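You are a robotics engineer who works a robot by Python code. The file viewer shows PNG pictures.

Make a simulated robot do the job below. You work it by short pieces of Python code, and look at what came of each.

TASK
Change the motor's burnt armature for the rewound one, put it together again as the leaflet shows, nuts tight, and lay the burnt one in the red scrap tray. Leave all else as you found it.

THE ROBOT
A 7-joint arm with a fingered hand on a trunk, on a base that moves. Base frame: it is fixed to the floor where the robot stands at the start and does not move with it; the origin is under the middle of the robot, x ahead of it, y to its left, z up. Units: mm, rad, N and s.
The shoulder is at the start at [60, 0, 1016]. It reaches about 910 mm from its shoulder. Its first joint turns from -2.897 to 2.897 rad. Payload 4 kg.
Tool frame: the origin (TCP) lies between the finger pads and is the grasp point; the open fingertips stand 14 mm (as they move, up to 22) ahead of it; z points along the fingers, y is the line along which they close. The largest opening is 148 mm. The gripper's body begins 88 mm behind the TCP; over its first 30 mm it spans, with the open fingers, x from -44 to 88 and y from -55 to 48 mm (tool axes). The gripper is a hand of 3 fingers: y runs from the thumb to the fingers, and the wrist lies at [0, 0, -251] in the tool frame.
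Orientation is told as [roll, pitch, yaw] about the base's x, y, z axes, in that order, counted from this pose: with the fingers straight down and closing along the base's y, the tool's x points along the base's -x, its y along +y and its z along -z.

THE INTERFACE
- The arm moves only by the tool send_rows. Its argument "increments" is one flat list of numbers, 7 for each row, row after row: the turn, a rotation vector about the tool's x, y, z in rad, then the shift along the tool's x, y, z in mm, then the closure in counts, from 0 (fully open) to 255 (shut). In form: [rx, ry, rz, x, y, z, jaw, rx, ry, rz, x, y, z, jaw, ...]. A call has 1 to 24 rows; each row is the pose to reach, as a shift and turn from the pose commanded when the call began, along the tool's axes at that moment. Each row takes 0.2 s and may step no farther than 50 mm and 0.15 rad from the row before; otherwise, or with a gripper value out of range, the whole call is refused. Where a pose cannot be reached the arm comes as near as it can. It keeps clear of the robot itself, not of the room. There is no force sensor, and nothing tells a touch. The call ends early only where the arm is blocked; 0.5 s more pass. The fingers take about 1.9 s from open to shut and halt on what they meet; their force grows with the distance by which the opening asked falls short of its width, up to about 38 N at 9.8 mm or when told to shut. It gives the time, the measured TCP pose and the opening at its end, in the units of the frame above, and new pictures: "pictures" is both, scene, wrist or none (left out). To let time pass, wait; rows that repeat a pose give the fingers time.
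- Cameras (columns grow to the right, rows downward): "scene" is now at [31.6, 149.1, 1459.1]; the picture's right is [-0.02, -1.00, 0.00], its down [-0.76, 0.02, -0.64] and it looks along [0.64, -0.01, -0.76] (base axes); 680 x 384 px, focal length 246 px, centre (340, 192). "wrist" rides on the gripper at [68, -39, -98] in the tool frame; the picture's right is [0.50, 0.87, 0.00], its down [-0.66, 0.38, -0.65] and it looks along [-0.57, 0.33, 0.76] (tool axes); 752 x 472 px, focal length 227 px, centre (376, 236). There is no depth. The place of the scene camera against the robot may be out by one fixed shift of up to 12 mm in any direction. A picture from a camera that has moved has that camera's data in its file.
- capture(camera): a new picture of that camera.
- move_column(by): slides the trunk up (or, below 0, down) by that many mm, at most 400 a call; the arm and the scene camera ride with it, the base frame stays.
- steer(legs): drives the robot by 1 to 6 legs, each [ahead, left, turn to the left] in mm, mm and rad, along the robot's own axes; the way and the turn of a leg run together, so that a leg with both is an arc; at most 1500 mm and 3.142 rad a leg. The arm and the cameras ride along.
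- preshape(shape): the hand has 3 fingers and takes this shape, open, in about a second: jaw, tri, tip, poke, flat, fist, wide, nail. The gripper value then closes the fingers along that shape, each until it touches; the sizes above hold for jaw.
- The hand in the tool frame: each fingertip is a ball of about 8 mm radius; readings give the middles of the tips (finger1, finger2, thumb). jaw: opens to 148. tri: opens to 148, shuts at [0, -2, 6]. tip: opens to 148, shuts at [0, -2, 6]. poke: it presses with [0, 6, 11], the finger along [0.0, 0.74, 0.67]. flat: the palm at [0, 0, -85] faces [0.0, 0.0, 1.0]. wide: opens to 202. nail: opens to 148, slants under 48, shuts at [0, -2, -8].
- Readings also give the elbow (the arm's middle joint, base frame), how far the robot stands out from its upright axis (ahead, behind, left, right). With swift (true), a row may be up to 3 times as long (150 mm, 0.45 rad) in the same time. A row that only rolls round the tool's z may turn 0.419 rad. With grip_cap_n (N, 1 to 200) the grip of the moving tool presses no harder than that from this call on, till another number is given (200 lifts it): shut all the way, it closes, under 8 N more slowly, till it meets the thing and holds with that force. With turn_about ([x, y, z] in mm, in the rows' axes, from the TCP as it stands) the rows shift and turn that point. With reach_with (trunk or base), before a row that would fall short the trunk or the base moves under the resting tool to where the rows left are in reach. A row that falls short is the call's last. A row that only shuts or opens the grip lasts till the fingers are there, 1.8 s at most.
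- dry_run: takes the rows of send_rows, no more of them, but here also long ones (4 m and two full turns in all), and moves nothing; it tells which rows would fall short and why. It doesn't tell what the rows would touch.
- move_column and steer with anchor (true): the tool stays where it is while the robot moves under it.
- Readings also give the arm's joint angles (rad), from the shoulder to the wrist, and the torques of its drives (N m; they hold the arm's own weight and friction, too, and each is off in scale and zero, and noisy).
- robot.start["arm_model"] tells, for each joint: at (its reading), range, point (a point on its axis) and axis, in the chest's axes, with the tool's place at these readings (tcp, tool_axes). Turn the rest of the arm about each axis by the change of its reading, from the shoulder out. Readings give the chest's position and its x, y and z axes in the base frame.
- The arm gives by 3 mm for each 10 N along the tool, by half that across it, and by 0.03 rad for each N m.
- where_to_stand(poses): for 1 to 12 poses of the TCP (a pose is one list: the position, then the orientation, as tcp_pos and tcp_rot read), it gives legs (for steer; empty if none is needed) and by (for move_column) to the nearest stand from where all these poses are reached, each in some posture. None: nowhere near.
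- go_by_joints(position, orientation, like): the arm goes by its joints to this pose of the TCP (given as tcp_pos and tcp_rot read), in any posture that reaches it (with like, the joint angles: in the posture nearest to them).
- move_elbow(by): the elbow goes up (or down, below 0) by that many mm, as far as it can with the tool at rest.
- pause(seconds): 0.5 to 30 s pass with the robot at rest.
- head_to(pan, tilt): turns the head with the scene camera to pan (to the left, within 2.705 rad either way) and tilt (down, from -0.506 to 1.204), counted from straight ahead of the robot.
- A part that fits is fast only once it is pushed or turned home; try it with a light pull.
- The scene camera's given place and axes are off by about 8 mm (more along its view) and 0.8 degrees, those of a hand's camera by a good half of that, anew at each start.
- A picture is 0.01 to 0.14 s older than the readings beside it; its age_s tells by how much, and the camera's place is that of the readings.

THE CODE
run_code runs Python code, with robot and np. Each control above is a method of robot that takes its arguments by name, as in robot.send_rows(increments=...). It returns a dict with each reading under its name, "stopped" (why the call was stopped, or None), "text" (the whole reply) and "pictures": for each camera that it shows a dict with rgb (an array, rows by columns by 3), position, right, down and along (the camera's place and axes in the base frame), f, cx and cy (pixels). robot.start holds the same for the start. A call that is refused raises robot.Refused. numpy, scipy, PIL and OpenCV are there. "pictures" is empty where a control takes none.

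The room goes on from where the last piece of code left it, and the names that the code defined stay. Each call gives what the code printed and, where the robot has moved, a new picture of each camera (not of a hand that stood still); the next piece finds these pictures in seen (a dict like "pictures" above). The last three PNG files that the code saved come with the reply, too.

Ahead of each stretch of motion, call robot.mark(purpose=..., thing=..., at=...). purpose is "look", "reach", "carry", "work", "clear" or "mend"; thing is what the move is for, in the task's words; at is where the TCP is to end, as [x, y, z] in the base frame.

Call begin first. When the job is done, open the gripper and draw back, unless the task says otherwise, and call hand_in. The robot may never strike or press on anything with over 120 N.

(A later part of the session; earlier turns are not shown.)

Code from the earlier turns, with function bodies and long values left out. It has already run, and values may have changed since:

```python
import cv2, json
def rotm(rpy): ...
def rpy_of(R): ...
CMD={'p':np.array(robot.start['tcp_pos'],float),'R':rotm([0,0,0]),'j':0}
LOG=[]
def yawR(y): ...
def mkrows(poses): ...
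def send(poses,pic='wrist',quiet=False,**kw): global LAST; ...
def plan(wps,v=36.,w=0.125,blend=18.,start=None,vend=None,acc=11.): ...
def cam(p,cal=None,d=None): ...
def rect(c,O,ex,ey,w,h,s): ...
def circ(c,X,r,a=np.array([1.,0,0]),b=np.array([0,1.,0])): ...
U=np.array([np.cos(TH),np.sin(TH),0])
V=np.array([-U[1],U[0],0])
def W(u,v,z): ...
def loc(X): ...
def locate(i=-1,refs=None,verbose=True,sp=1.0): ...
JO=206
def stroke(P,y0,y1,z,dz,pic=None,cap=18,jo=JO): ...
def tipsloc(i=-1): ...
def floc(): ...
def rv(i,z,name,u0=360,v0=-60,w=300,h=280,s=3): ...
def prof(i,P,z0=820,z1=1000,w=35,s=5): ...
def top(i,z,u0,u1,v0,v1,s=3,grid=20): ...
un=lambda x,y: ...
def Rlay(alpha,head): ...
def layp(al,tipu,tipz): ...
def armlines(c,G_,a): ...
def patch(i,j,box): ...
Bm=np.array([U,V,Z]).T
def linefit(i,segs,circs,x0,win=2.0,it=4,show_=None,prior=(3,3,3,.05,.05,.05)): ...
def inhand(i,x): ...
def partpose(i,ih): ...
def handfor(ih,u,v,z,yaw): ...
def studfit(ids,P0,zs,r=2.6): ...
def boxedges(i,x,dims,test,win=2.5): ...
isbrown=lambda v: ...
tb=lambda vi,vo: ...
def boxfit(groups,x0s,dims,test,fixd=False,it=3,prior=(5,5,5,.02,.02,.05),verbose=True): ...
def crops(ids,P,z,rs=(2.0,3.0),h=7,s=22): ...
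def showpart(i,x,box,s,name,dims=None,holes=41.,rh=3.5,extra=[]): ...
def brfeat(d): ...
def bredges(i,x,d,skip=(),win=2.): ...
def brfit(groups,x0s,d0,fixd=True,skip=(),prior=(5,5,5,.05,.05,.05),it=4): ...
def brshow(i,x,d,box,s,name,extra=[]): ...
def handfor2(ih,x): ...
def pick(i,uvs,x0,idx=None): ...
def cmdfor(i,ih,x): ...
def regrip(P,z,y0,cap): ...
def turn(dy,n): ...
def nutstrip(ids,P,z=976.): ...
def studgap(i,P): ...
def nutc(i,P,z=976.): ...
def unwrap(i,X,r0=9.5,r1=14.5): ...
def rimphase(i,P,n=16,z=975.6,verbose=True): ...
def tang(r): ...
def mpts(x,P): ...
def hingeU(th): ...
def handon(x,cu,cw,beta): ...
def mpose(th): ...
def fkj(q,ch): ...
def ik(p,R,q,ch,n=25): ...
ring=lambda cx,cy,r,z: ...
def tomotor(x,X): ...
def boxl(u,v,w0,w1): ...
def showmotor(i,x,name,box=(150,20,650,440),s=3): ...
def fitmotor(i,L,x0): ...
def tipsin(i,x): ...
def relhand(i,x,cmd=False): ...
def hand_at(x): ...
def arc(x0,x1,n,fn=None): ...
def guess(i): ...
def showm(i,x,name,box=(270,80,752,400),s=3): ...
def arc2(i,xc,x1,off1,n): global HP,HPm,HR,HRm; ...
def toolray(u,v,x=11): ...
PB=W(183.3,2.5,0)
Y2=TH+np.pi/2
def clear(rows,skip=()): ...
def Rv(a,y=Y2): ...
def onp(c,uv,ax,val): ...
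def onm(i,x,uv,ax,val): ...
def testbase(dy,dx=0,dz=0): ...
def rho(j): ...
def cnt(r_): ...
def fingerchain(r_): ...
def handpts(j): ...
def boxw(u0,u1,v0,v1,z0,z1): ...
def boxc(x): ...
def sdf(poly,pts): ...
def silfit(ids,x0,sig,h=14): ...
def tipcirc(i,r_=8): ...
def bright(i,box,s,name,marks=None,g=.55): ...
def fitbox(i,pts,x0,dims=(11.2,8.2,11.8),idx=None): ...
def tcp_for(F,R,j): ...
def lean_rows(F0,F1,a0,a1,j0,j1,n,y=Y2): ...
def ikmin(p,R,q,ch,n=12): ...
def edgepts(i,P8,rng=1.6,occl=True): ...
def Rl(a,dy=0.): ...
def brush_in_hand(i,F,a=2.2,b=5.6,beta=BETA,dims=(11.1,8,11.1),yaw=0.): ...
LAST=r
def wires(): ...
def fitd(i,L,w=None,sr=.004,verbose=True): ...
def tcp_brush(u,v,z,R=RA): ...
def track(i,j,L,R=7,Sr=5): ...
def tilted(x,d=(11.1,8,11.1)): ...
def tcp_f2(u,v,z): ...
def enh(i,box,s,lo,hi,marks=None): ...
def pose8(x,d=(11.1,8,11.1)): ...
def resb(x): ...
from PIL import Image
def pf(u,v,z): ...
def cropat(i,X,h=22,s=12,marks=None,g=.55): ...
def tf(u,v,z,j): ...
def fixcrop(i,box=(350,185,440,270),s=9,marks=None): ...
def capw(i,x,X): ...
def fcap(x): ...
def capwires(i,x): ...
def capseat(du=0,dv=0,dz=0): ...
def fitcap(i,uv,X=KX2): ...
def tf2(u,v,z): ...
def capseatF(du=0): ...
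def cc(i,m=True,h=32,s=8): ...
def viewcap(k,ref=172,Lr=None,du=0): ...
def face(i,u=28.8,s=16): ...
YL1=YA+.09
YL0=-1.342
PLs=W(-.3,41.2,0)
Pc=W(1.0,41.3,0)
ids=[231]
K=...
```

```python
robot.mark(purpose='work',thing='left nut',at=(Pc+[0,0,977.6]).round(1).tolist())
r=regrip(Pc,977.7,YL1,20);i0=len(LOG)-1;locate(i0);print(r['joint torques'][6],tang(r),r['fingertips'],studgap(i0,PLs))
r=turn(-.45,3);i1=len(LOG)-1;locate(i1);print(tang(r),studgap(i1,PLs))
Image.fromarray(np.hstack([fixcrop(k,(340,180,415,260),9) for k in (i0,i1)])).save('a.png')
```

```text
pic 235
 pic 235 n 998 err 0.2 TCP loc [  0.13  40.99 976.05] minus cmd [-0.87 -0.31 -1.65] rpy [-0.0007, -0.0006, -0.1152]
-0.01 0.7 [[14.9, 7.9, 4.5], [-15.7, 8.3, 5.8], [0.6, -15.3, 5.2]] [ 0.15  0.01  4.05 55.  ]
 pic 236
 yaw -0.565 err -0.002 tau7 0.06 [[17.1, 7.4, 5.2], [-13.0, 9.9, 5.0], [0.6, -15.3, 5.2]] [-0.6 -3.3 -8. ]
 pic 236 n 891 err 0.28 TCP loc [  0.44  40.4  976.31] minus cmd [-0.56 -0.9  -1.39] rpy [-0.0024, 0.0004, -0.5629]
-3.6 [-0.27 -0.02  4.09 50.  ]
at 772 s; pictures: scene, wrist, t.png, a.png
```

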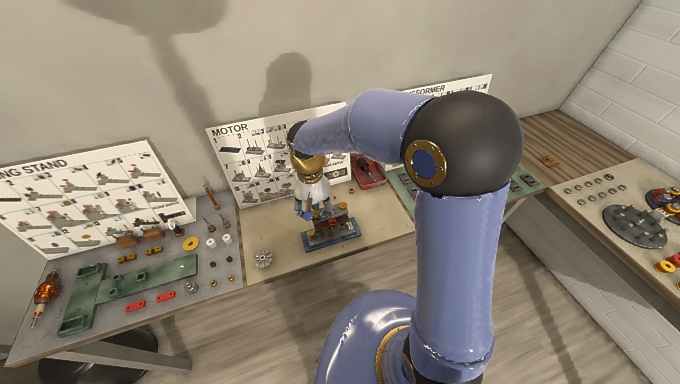

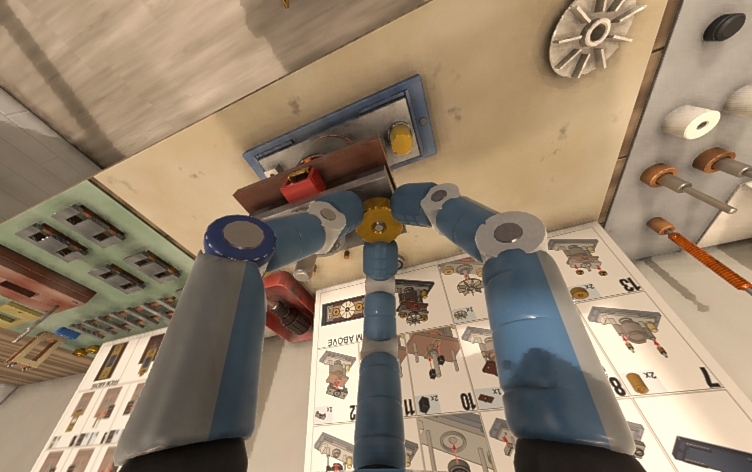

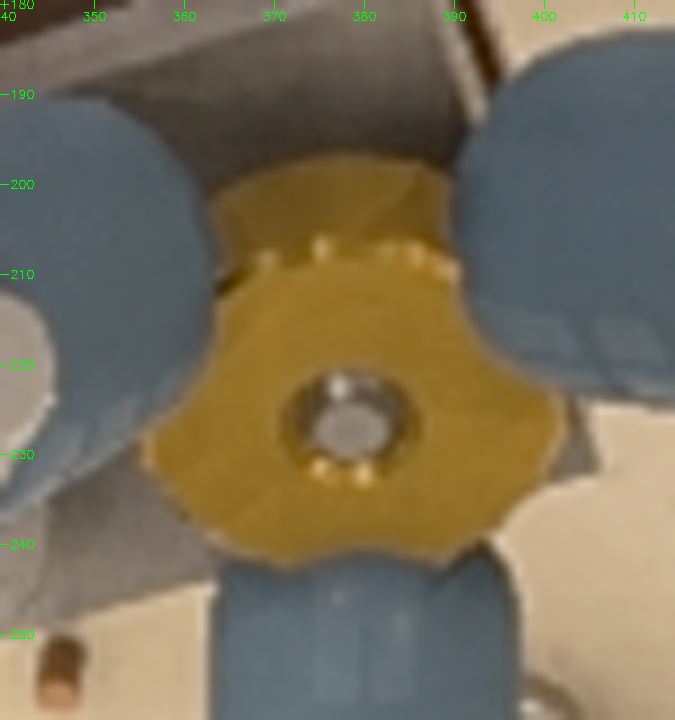

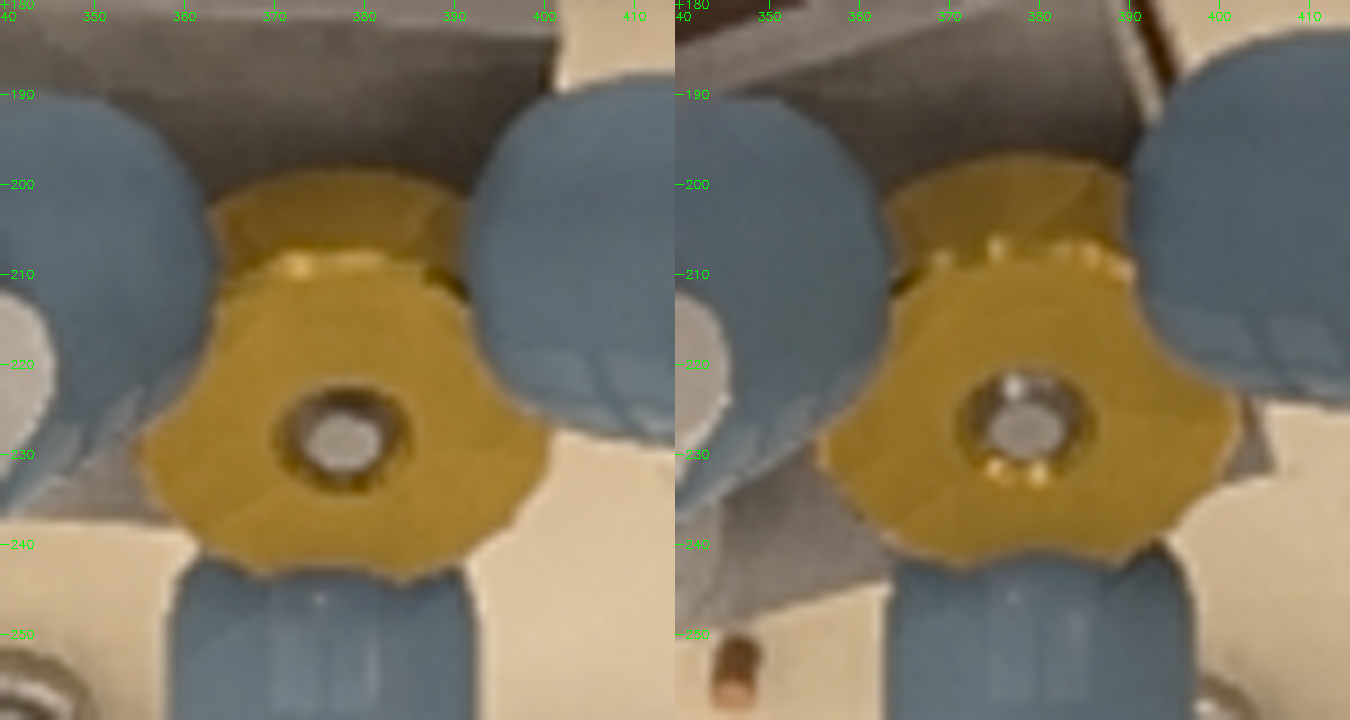

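```python
r=turn(-.4,3);i2=len(LOG)-1;locate(i2);print(tang(r),studgap(i2,PLs))
Image.fromarray(np.hstack([fixcrop(k,(340,180,415,260),9) for k in (i1,i2)])).save('a.png')
```

```text
pic 237
 yaw -0.965 err 0.005 tau7 0.06 [[16.0, 7.0, 4.2], [-13.9, 9.3, 4.3], [0.6, -15.3, 5.2]] [-1.5 -0.7 -7.3]
 pic 237 n 722 err 0.3 TCP loc [ -0.1   40.27 975.92] minus cmd [-1.1  -1.03 -1.78] rpy [-0.0029, 0.0018, -0.9609]
-2.4 [ 0.07  0.01  3.81 55.  ]
at 773 s; pictures: scene, wrist, t.png, a.png
```

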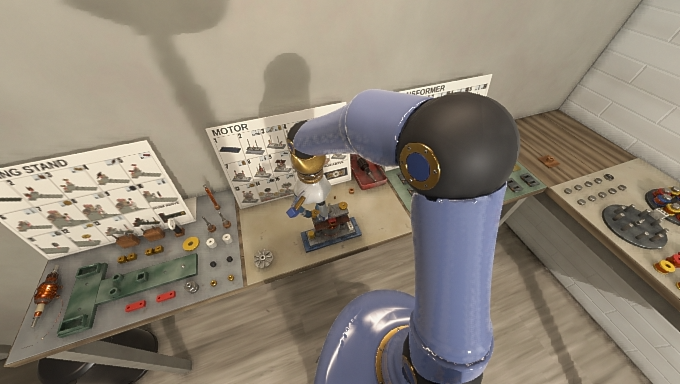

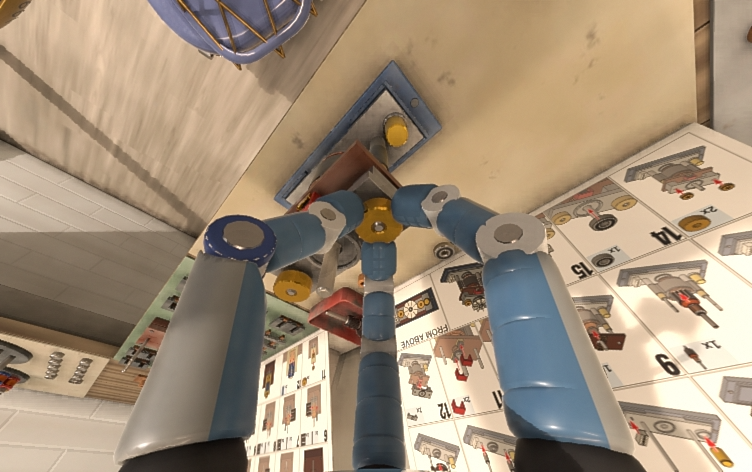

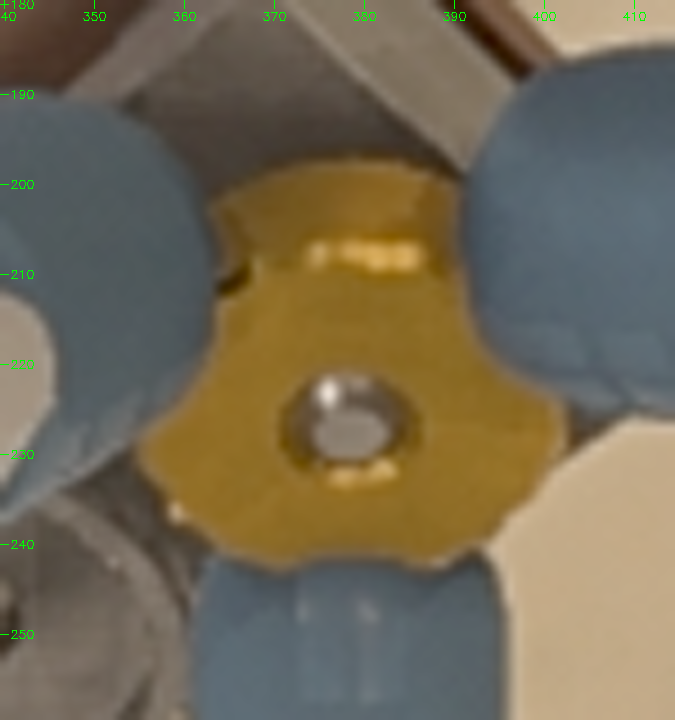

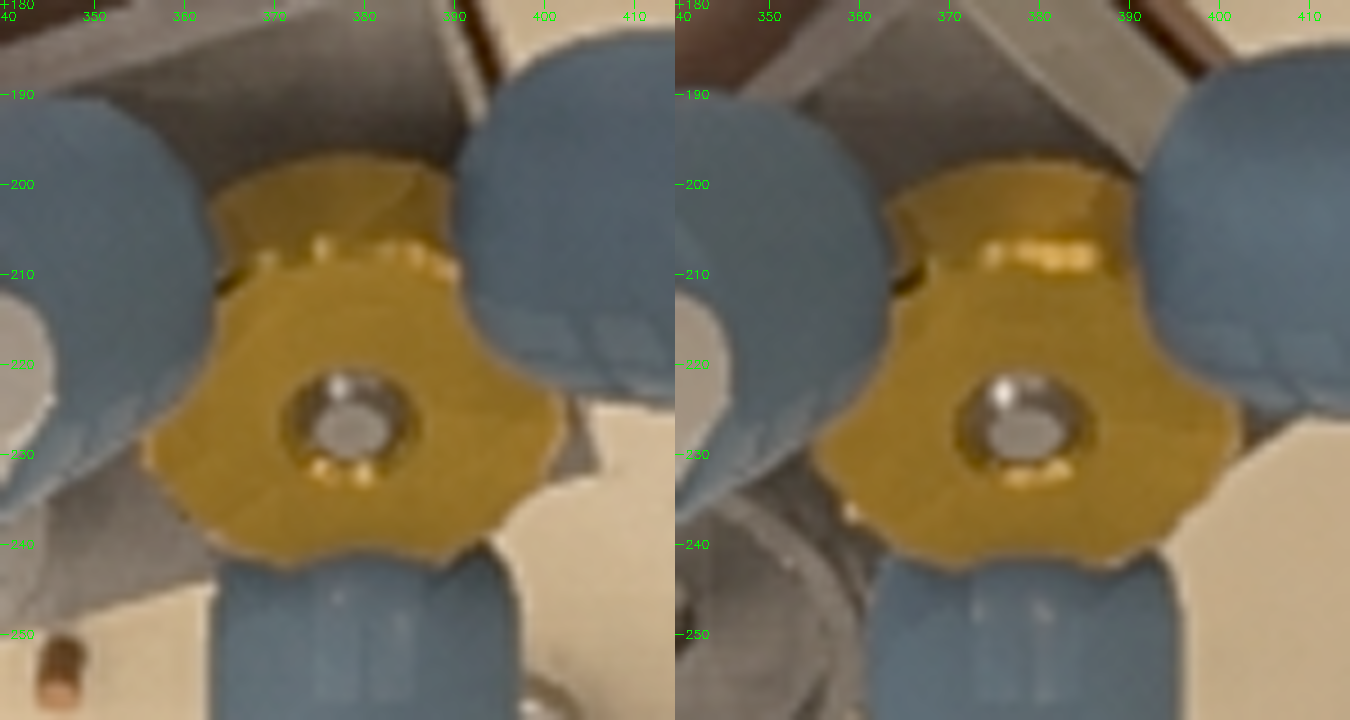

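```python
r=turn(YL0-rpy_of(CMD['R'])[2],3);i3=len(LOG)-1;locate(i3);print(tang(r),studgap(i3,PLs))
Image.fromarray(np.hstack([fixcrop(k,(340,180,415,260),9) for k in (i2,i3)])).save('a.png')
```

```text
pic 238
 yaw -1.342 err 0.002 tau7 0.1 [[15.0, 8.3, 5.0], [-13.9, 9.3, 4.3], [0.6, -15.3, 5.2]] [-1.4 -0.1 -6.5]
 pic 238 n 398 err 0.34 TCP loc [ -0.05  40.55 975.98] minus cmd [-1.05 -0.75 -1.72] rpy [-0.0045, 0.0027, -1.3372]
-0.8 [ 0.39  0.12  3.84 52.  ]
at 774 s; pictures: scene, wrist, t.png, a.png
```

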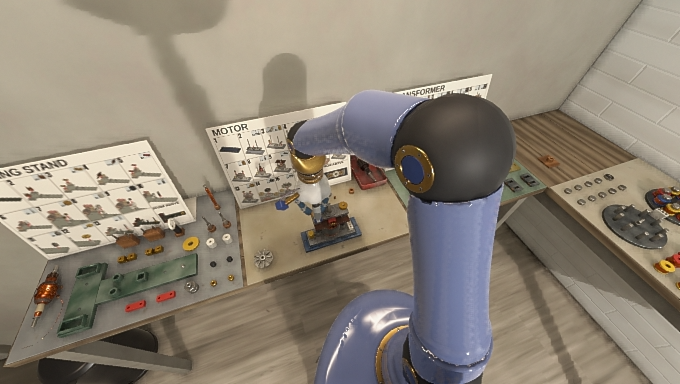

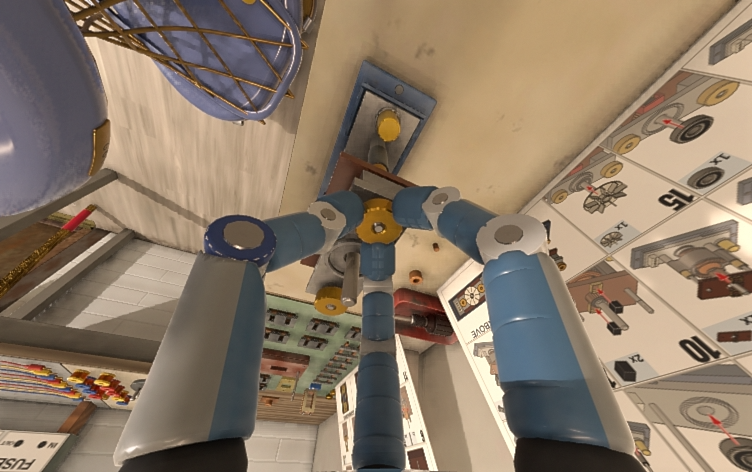

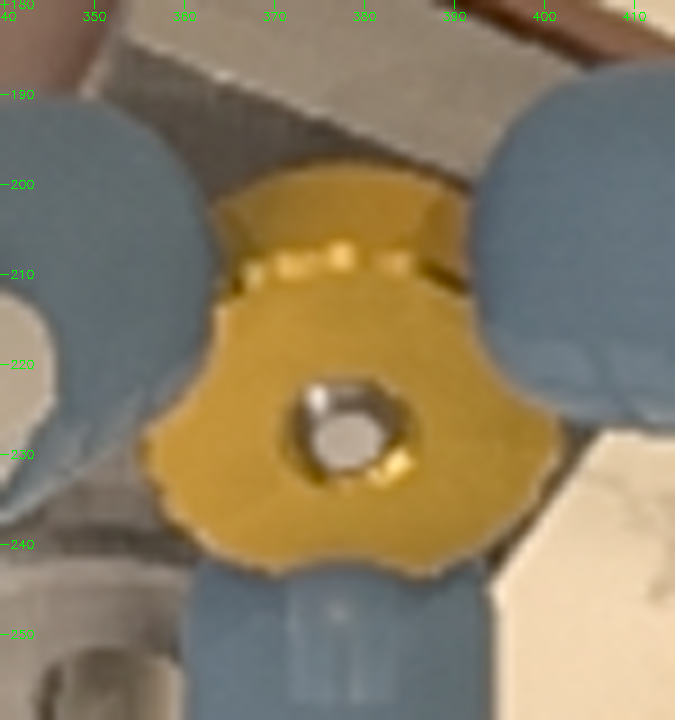

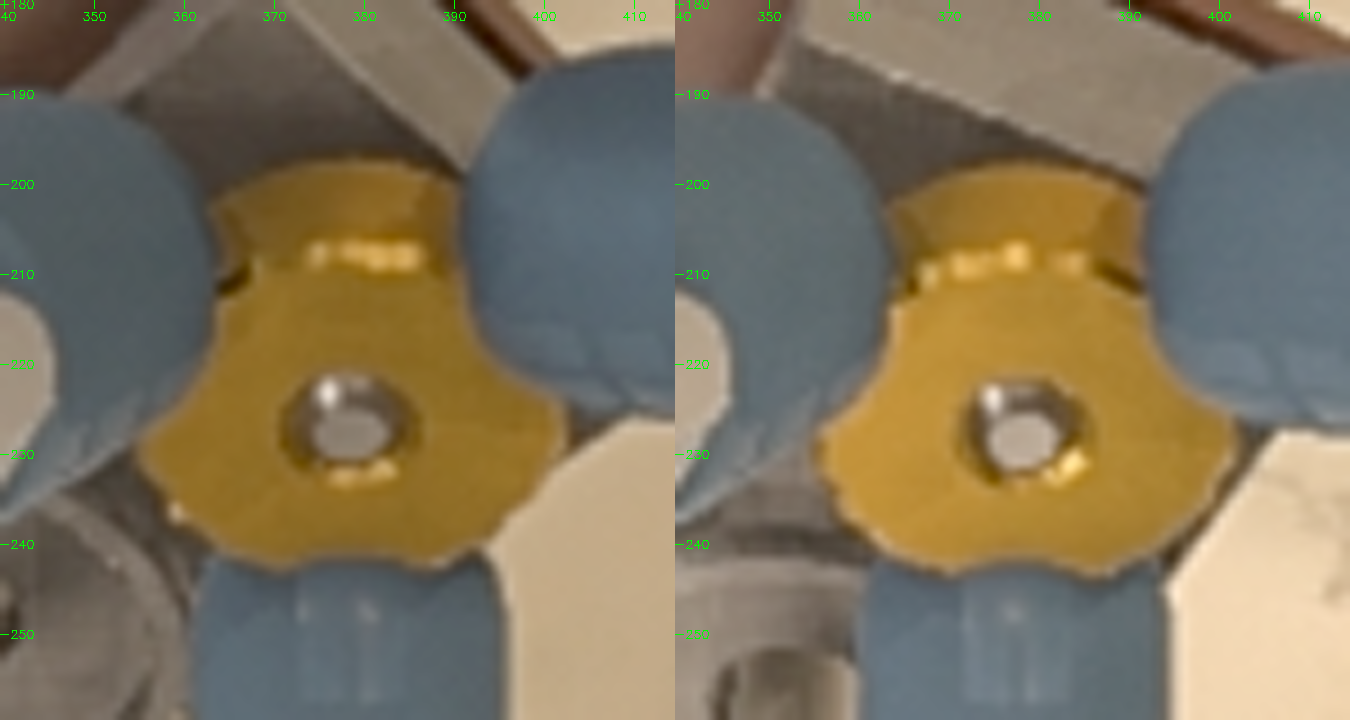

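```python
K=22;ids=[]
robot.mark(purpose='work',thing='left nut',at=(Pc+[0,0,978.4]).round(1).tolist())
r=regrip(Pc,978.4,YL1,20);ids.append(len(LOG)-1);print(r['joint torques'][6],tang(r),r['fingertips'],floc());K+=1
for dy in(-.62,YL0-YL1+.62):
    r=turn(dy,3);i=len(LOG)-1;ids.append(i);T=locate(i,verbose=False);print('   ',K,loc(T).round(1),tang(r),studgap(i,PLs))
    if r['joint torques'][6]>.13 or tang(r)<-5.5: break
Image.fromarray(np.hstack([fixcrop(k,(340,180,415,260),8) for k in ids])).save('a.png')
```

```text
pic 239
0.07 0.1 [[12.5, 6.5, 4.3], [-13.4, 6.2, 3.5], [-0.6, -11.1, 2.2]] [0.9 0.4 8. ]
 pic 240
 yaw -0.735 err 0.012 tau7 0.09 [[14.0, 4.5, 3.9], [-11.9, 6.8, 4.3], [-0.6, -11.8, 3.1]] [ 2.7 -1.5  8.6]
    23 [  0.9  41.  982.7] -3.6 [ 0.28  0.03  4.39 17.  ]
 pic 241
 yaw -1.342 err 0.011 tau7 0.22 [[15.3, 4.3, 4.2], [-11.0, 7.1, 4.3], [-0.6, -11.8, 3.1]] [ 0.9 -2.6 11. ]
    23 [  0.2  39.6 982.6] -5.2 [ 0.04  0.13  4.06 40.  ]
at 779 s; pictures: scene, wrist, t.png, a.png
```

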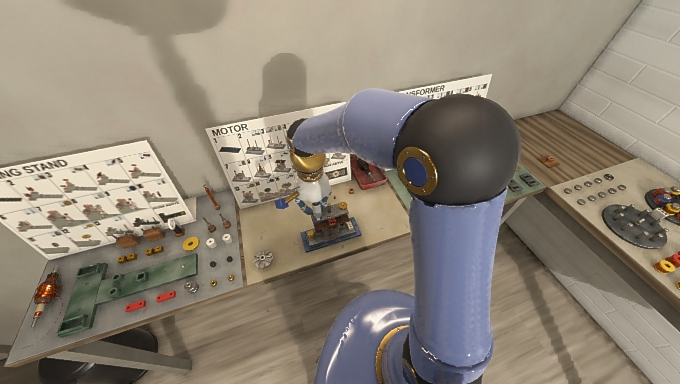

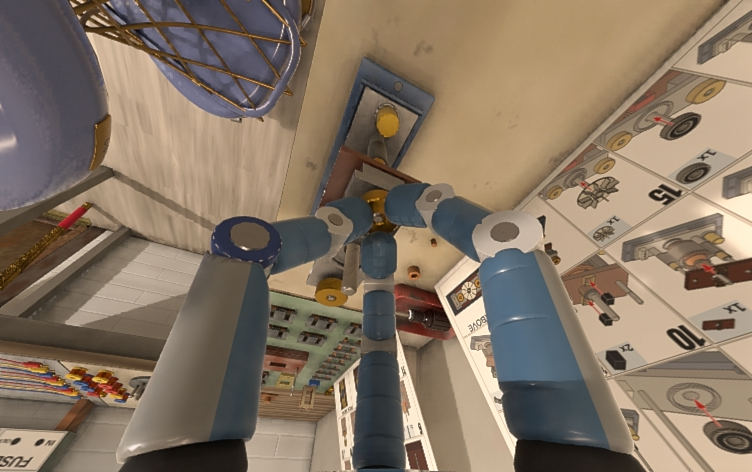

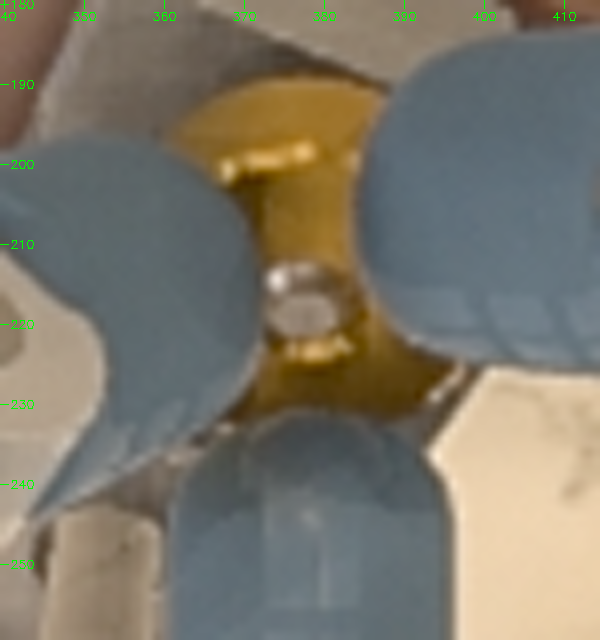

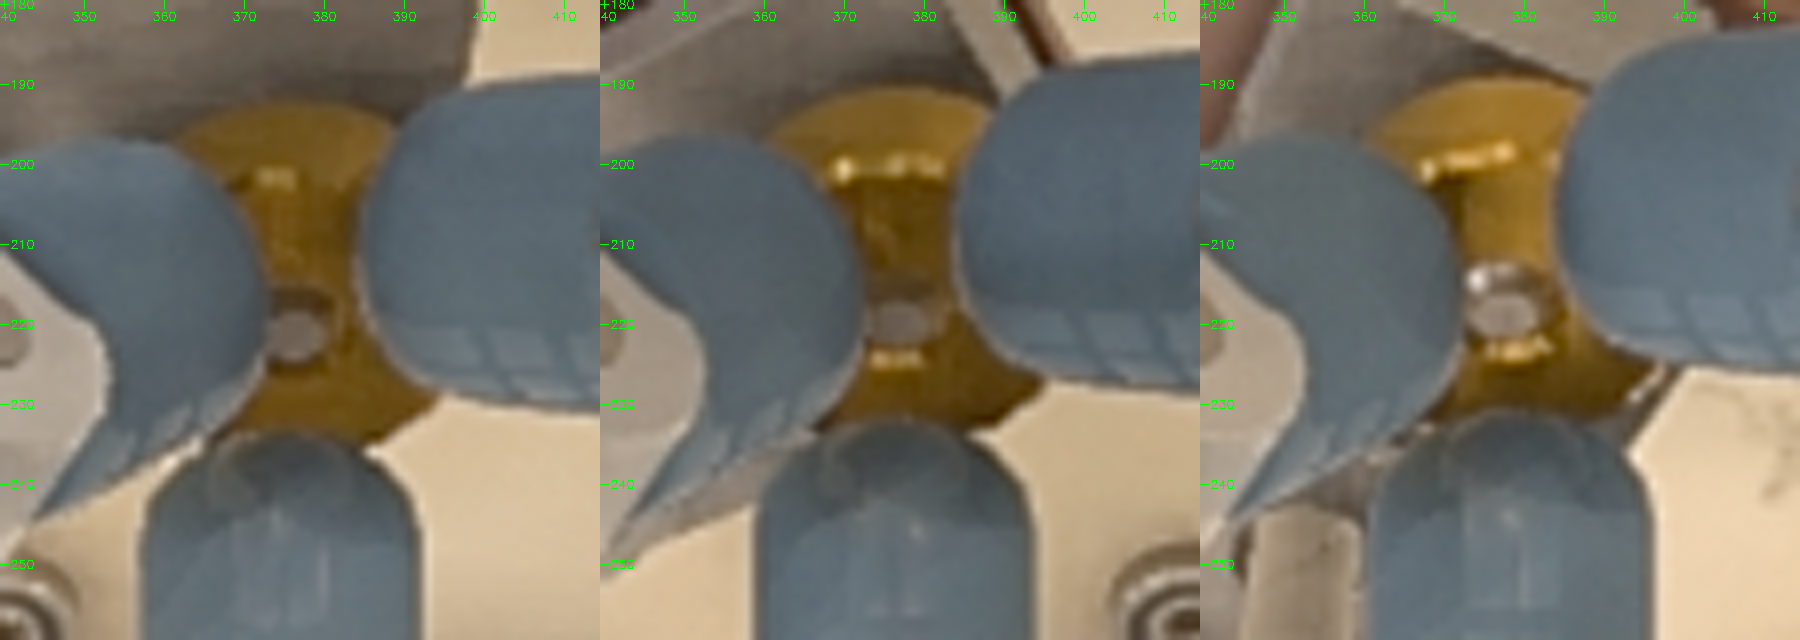

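```python
ids=[]
robot.mark(purpose='work',thing='left nut',at=(Pc+[0,0,977.4]).round(1).tolist())
r=regrip(Pc,977.4,YL1,19);i=len(LOG)-1;ids.append(i);T=locate(i);print(r['joint torques'][6],tang(r),r['fingertips'],floc());K+=1
if T[2]<978.2:
    r=turn(-.42,3);i=len(LOG)-1;ids.append(i);T=locate(i,verbose=False);print('   ',K,loc(T).round(1),tang(r),studgap(i,PLs))
Image.fromarray(np.hstack([fixcrop(k,(340,180,415,260),9) for k in ids])).save('a.png')
```

```text
pic 242
 pic 242 n 1017 err 0.19 TCP loc [  1.11  40.99 977.55] minus cmd [ 0.11 -0.31  0.15] rpy [-0.0026, -0.0016, -0.1115]
-0.01 0.3 [[14.9, 9.1, 5.3], [-14.6, 8.1, 4.7], [-0.4, -17.1, 4.3]] [ 0.6 -0.1 -1.9]
 pic 243
 yaw -0.535 err 0.001 tau7 0.12 [[17.7, 4.8, 4.3], [-12.5, 12.7, 5.0], [-0.4, -17.1, 4.3]] [ 0.3  1.5 -2.1]
    24 [  0.6  40.8 977.6] -9.8 [-0.17  0.07  4.06 41.  ]
at 783 s; pictures: scene, wrist, t.png, a.png
```

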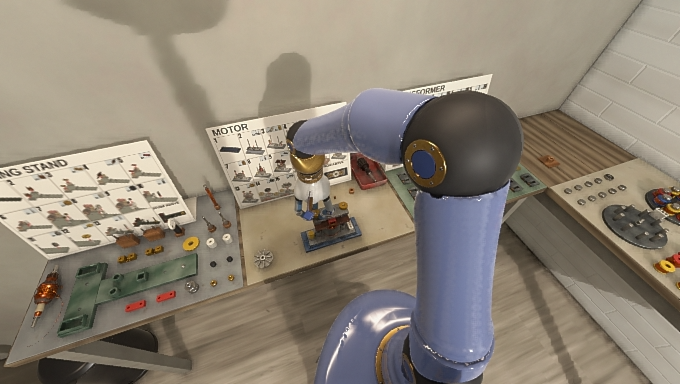

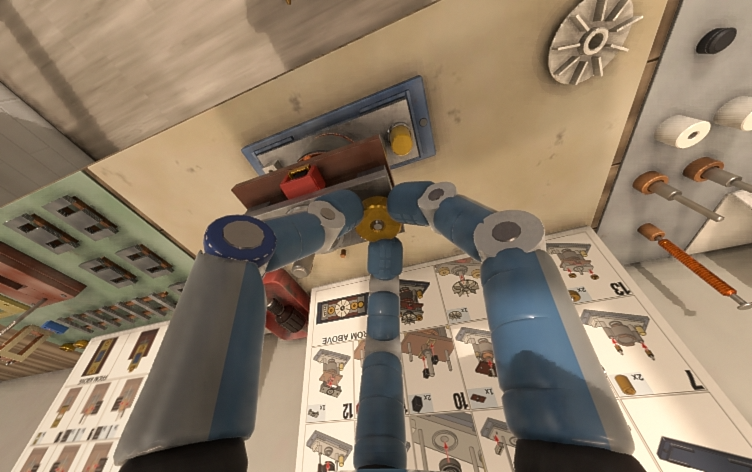

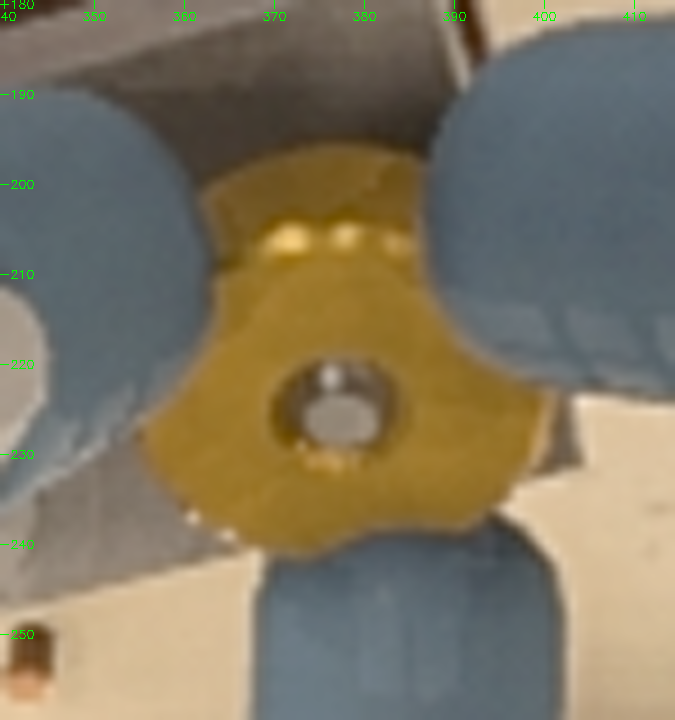

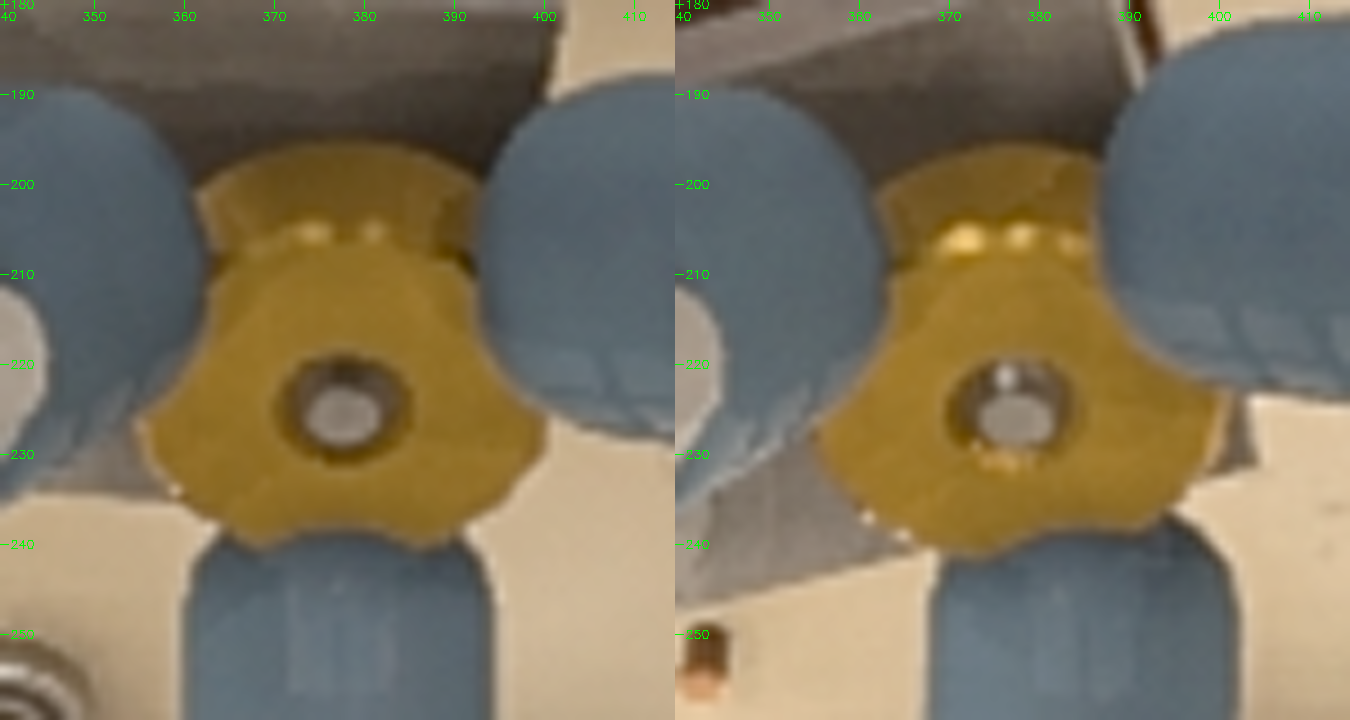

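```python
import linecache
ks=sorted([k for k in linecache.cache if k.startswith('code')],key=lambda k:int(k[4:]));print(len(ks),ks[:3],ks[-1])
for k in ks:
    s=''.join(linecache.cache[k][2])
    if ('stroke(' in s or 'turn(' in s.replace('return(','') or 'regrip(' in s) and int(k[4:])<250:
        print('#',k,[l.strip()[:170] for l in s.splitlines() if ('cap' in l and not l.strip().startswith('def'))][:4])
print([(k,tang({'fingertips':LOG[k]['tips']})) for k in range(21,30)])
```

```text
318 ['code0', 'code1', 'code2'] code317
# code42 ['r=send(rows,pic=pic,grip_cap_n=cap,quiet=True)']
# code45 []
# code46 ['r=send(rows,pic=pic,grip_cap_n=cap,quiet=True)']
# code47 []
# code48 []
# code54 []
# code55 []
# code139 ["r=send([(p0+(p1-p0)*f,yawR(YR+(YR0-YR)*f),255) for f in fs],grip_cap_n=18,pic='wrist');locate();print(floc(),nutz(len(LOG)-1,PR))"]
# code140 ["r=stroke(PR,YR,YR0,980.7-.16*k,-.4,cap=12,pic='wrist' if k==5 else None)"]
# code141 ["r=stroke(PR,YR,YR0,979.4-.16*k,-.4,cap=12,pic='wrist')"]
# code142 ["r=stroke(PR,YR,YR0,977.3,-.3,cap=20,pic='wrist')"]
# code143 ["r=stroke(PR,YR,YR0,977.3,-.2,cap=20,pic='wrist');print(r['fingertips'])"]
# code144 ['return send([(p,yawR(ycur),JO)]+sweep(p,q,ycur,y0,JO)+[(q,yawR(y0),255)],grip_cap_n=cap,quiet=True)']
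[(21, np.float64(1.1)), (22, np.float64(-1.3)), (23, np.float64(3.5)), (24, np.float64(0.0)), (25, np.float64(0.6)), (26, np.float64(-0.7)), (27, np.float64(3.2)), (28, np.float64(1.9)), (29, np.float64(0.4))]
at 783 s; pictures: none, as the robot has not moved
```

```python
print(loc(PB));ycur=rpy_of(CMD['R'])[2];p0=CMD['p'].copy();R2=yawR(Y2)
st=(p0,CMD['R'],JO)
wps=[(p0+[0,0,36],yawR(ycur),JO,14),(W(70,25,1015),yawR(.6),170),(W(116,4,930),yawR(1.7),90),(W(120.5,2.5,864),R2,70,22)]
rows=[(p0,yawR(ycur),JO)]+plan(wps,start=st,w=.14);print(len(rows),clear(rows[1:]))
d=robot.dry_run(increments=mkrows(rows[:24]));print(d['text'])
q=np.array(LAST['joint angles']);ch=np.array(LAST['chest']['position'] if isinstance(LAST.get('chest'),dict) else [2.6,-2.2,1086.])
for p,R,j in rows: q,pt=ikmin(p,R,q,ch)
print(q.round(2))
print(clear([(W(122,2.5,847),R2,70),(W(93,2.5,847),R2,163),(W(128,2.5,841),R2,160)]))
```

```text
[183.3   2.5   0. ]
25 {'foot': (44.9, 23), 'body': (30.5, 17), 'plate': (24.9, 16), 'caps': (18.0, 15), 'brk': (8.1, 0), 'shaft': (8.8, 5), 'nutR': (28.4, 16), 'studL': (8.5, 0), 'capac': (69.8, 23), 'peg': (40.8, 23), 'bearing': (14.0, 23), 'mat': (23.7, 23), 'fan': (150.2, 23), 'nutL': (116.8, 23), 'leaf': (14.8, 23)}
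every row is in reach
fingertips at the last pose, as now bent (base frame): [[542.0, 198.0, 865.0], [526.0, 223.0, 865.0], [558.0, 221.0, 865.0]]
[ 0.01  0.89  0.68  1.52 -0.64  0.96 -2.6 ]
{'foot': (27.2, 1), 'body': (20.2, 1), 'plate': (15.5, 1), 'caps': (14.0, 1), 'brk': (23.0, 1), 'shaft': (38.5, 1), 'nutR': (35.4, 1), 'studL': (47.4, 1), 'capac': (43.2, 1), 'peg': (26.0, 2), 'bearing': (-4.0, 2), 'mat': (0.7, 2), 'fan': (143.6, 1), 'nutL': (104.1, 1), 'leaf': (9.8, 2)}
at 783 s; pictures: scene, wrist
```

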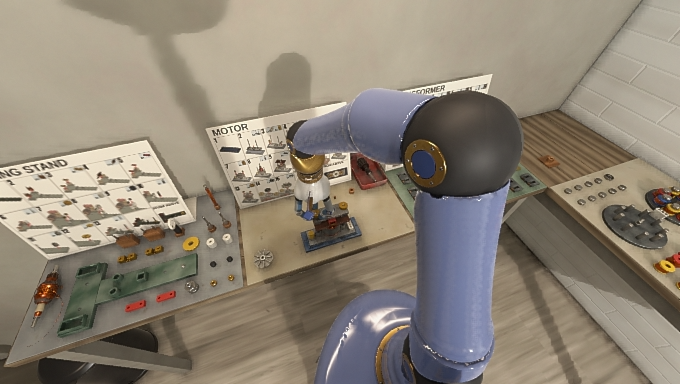

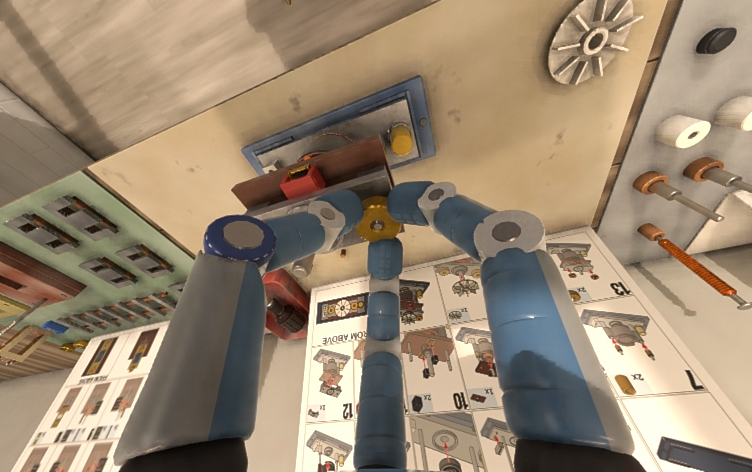

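```python
def topv(i,X,h=24,s=9):
    I=rect(cam(LOG[i]),X+U*h+V*h,-V,-U,2*h,2*h,s)[0].copy()
    for r_ in(4.6,14.7): cv2.circle(I,(h*s,h*s),int(r_*s),(0,255,255),1,cv2.LINE_AA)
    cv2.putText(I,str(i),(5,20),0,.7,(0,255,0),2);return I
Image.fromarray(np.hstack([topv(i,W(183.5,2.5,836)) for i in(212,213,237,242)])).save('a.png')
```

```text
at 783 s; pictures: a.png
```

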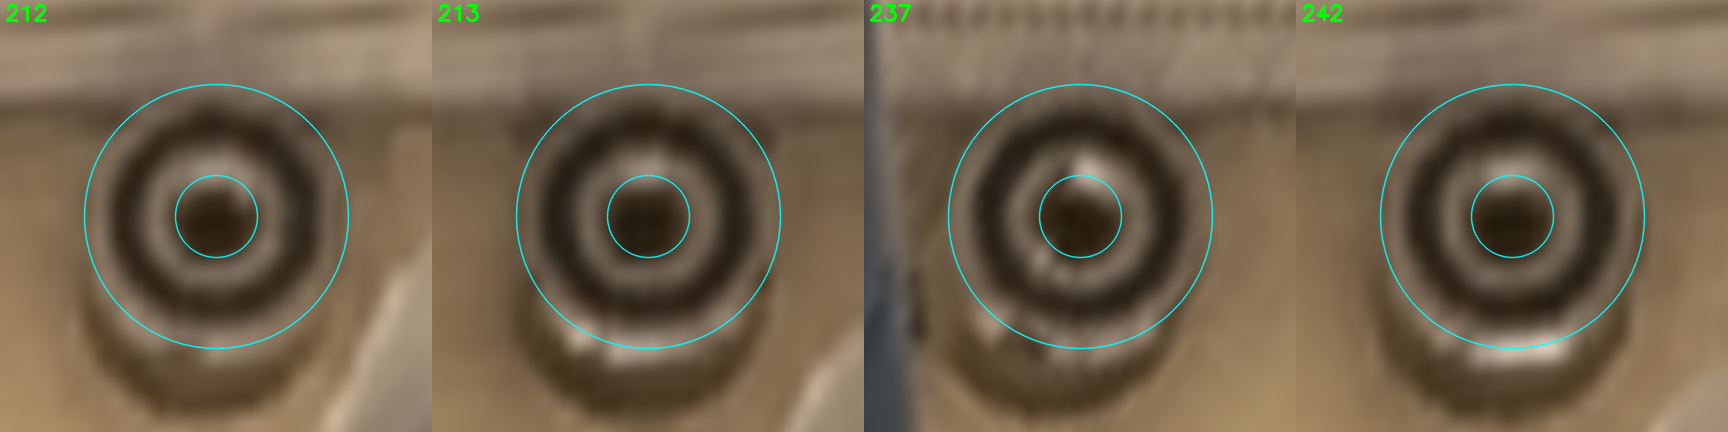

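```python
robot.mark(purpose='clear',thing='left nut',at=(p0+[0,0,36]).round(1).tolist())
send(rows[:1],pic=None,quiet=True,grip_cap_n=15)
robot.mark(purpose='mend',thing='bearing',at=W(122,2.5,848).round(1).tolist())
send(rows[1:]);i=len(LOG)-1;locate(i)
print(tipsloc(i) if 'T' in LOG[i] else [loc(LOG[i]['tp']+rotm(LOG[i]['tr'])@t) for t in LOG[i]['tips']])
c=cam(LOG[i]);X=W(183.5,2.6,836)
mk=[circ(c,X,14.7),circ(c,X,4.6)]+tipcirc(i)
Image.fromarray(np.hstack([cropat(i,X,h=44,s=9,marks=mk,g=.8),cropat(i,X,h=44,s=9,g=.8)])).save('a.png')
```

```text
t 790.7 pos [542.6, 214.7, 863.0] rot [-0.003, 0.002, 1.891] w 106.2 stop None 
 cmd [542.78 215.67 864.  ] [0.0, 0.0, 1.89] 70.0 tips [[52.7, 29.7, 6.7], [-52.3, 30.5, 6.1], [0.2, -61.5, 5.8]] 
 q [0.014, 0.888, 0.674, 1.531, -0.641, 0.951, -2.601] tau [0.6, -16.43, 3.58, -4.68, -0.12, -0.06, 0.05]
 pic 244
 locate: few 3
[array([ 90.4 , -51.12, 856.32]), array([ 89.48,  53.88, 856.7 ]), array([181.54,   1.5 , 857.38])]
at 791 s; pictures: scene, wrist, t.png, a.png
```

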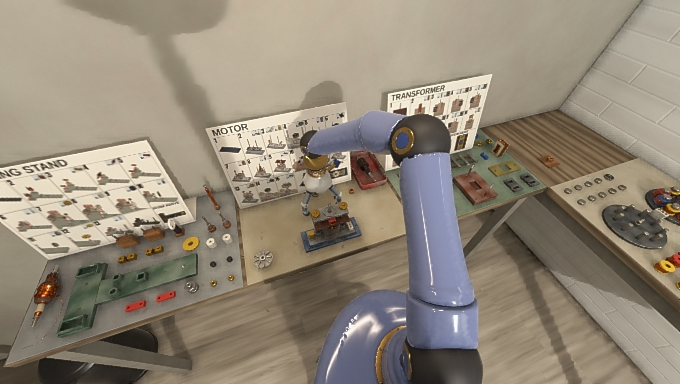

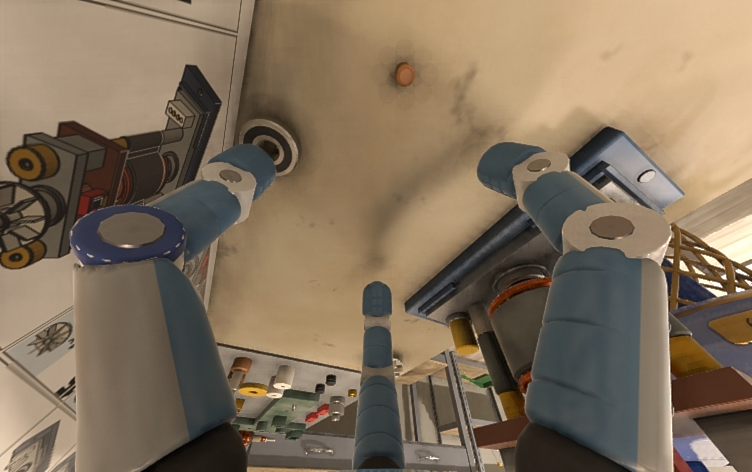

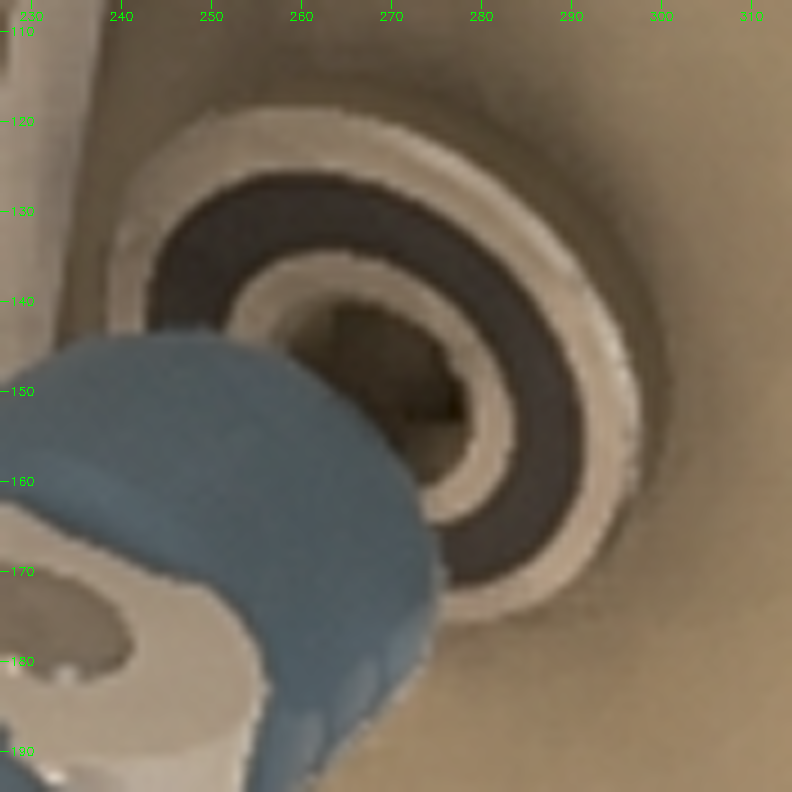

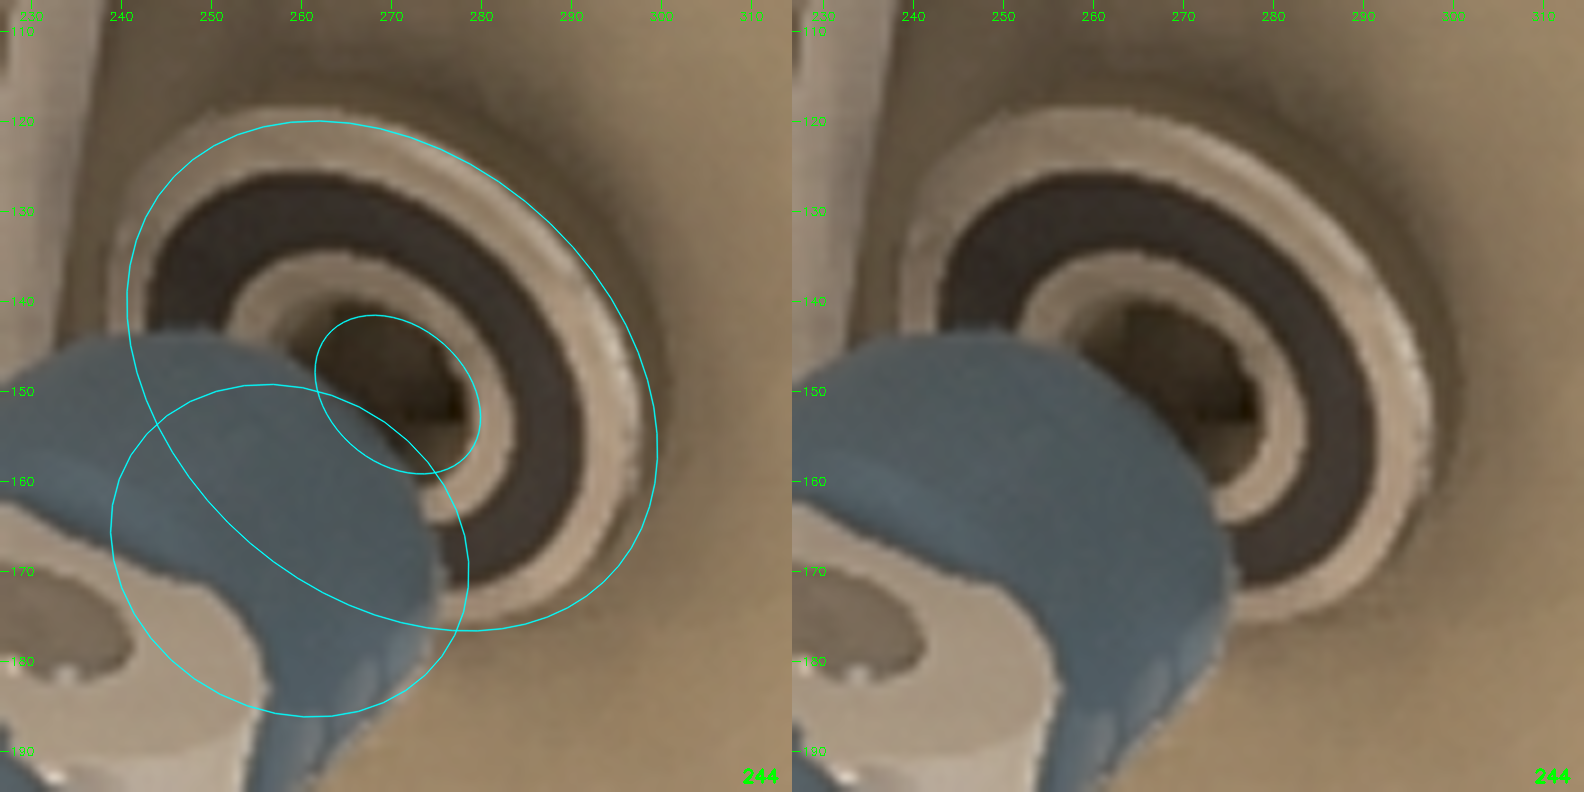

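```python
b=onp(c,(268.7,149.4),2,836);th=loc(LOG[244]['tp']+rotm(LOG[244]['tr'])@LOG[244]['tips'][2]);print(b,th)
p0=CMD['p'].copy();p1=p0+Bm@[b[0]-th[0]-.3,b[1]-th[1],841.2-th[2]]
robot.mark(purpose='mend',thing='bearing',at=(p1-28*U).round(1).tolist())
tau0=np.array(LAST['joint torques'])
rows=plan([(p1+[0,0,6],R2,70,7),(p1,R2,70,3)],v=7,blend=3);print(clear(rows))
send(rows);print(np.array(LAST['joint torques'])-tau0);i=len(LOG)-1
c=cam(LOG[i]);X=W(*b)
mk=[circ(c,X,14.7),circ(c,X,4.6)]+tipcirc(i)
Image.fromarray(np.hstack([cropat(i,X,h=50,s=8,marks=mk,g=.8),cropat(i,X,h=50,s=8,g=.8)])).save('a.png')
print([loc(LOG[i]['tp']+rotm(LOG[i]['tr'])@t) for t in LOG[i]['tips']])
```

```text
[184.55   2.53 836.  ] [181.54   1.5  857.38]
{'foot': (45.5, 0), 'body': (46.6, 0), 'plate': (44.7, 3), 'caps': (43.3, 0), 'brk': (51.9, 0), 'shaft': (67.4, 0), 'nutR': (63.9, 0), 'studL': (75.5, 0), 'capac': (69.9, 3), 'peg': (34.7, 3), 'bearing': (-2.2, 3), 'mat': (7.5, 3), 'fan': (148.0, 3), 'nutL': (116.4, 3), 'leaf': (9.0, 3)}
t 791.7 pos [545.2, 218.2, 847.4] rot [-0.003, 0.002, 1.891] w 106.3 stop None 
 cmd [545.03 217.51 847.82] [0.0, 0.0, 1.89] 70.0 tips [[52.7, 29.7, 6.7], [-52.3, 30.5, 6.1], [0.2, -61.5, 5.8]] 
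 q [-0.002, 0.92, 0.658, 1.517, -0.656, 0.932, -2.59] tau [0.13, -16.57, 3.51, -4.61, -0.05, -0.04, 0.03]
 pic 245
[-0.47 -0.14 -0.07  0.07  0.07  0.02 -0.02]
[array([ 93.97, -48.61, 840.72]), array([ 93.04,  56.39, 841.1 ]), array([185.1 ,   4.  , 841.78])]
at 792 s; pictures: scene, wrist, t.png, a.png
```

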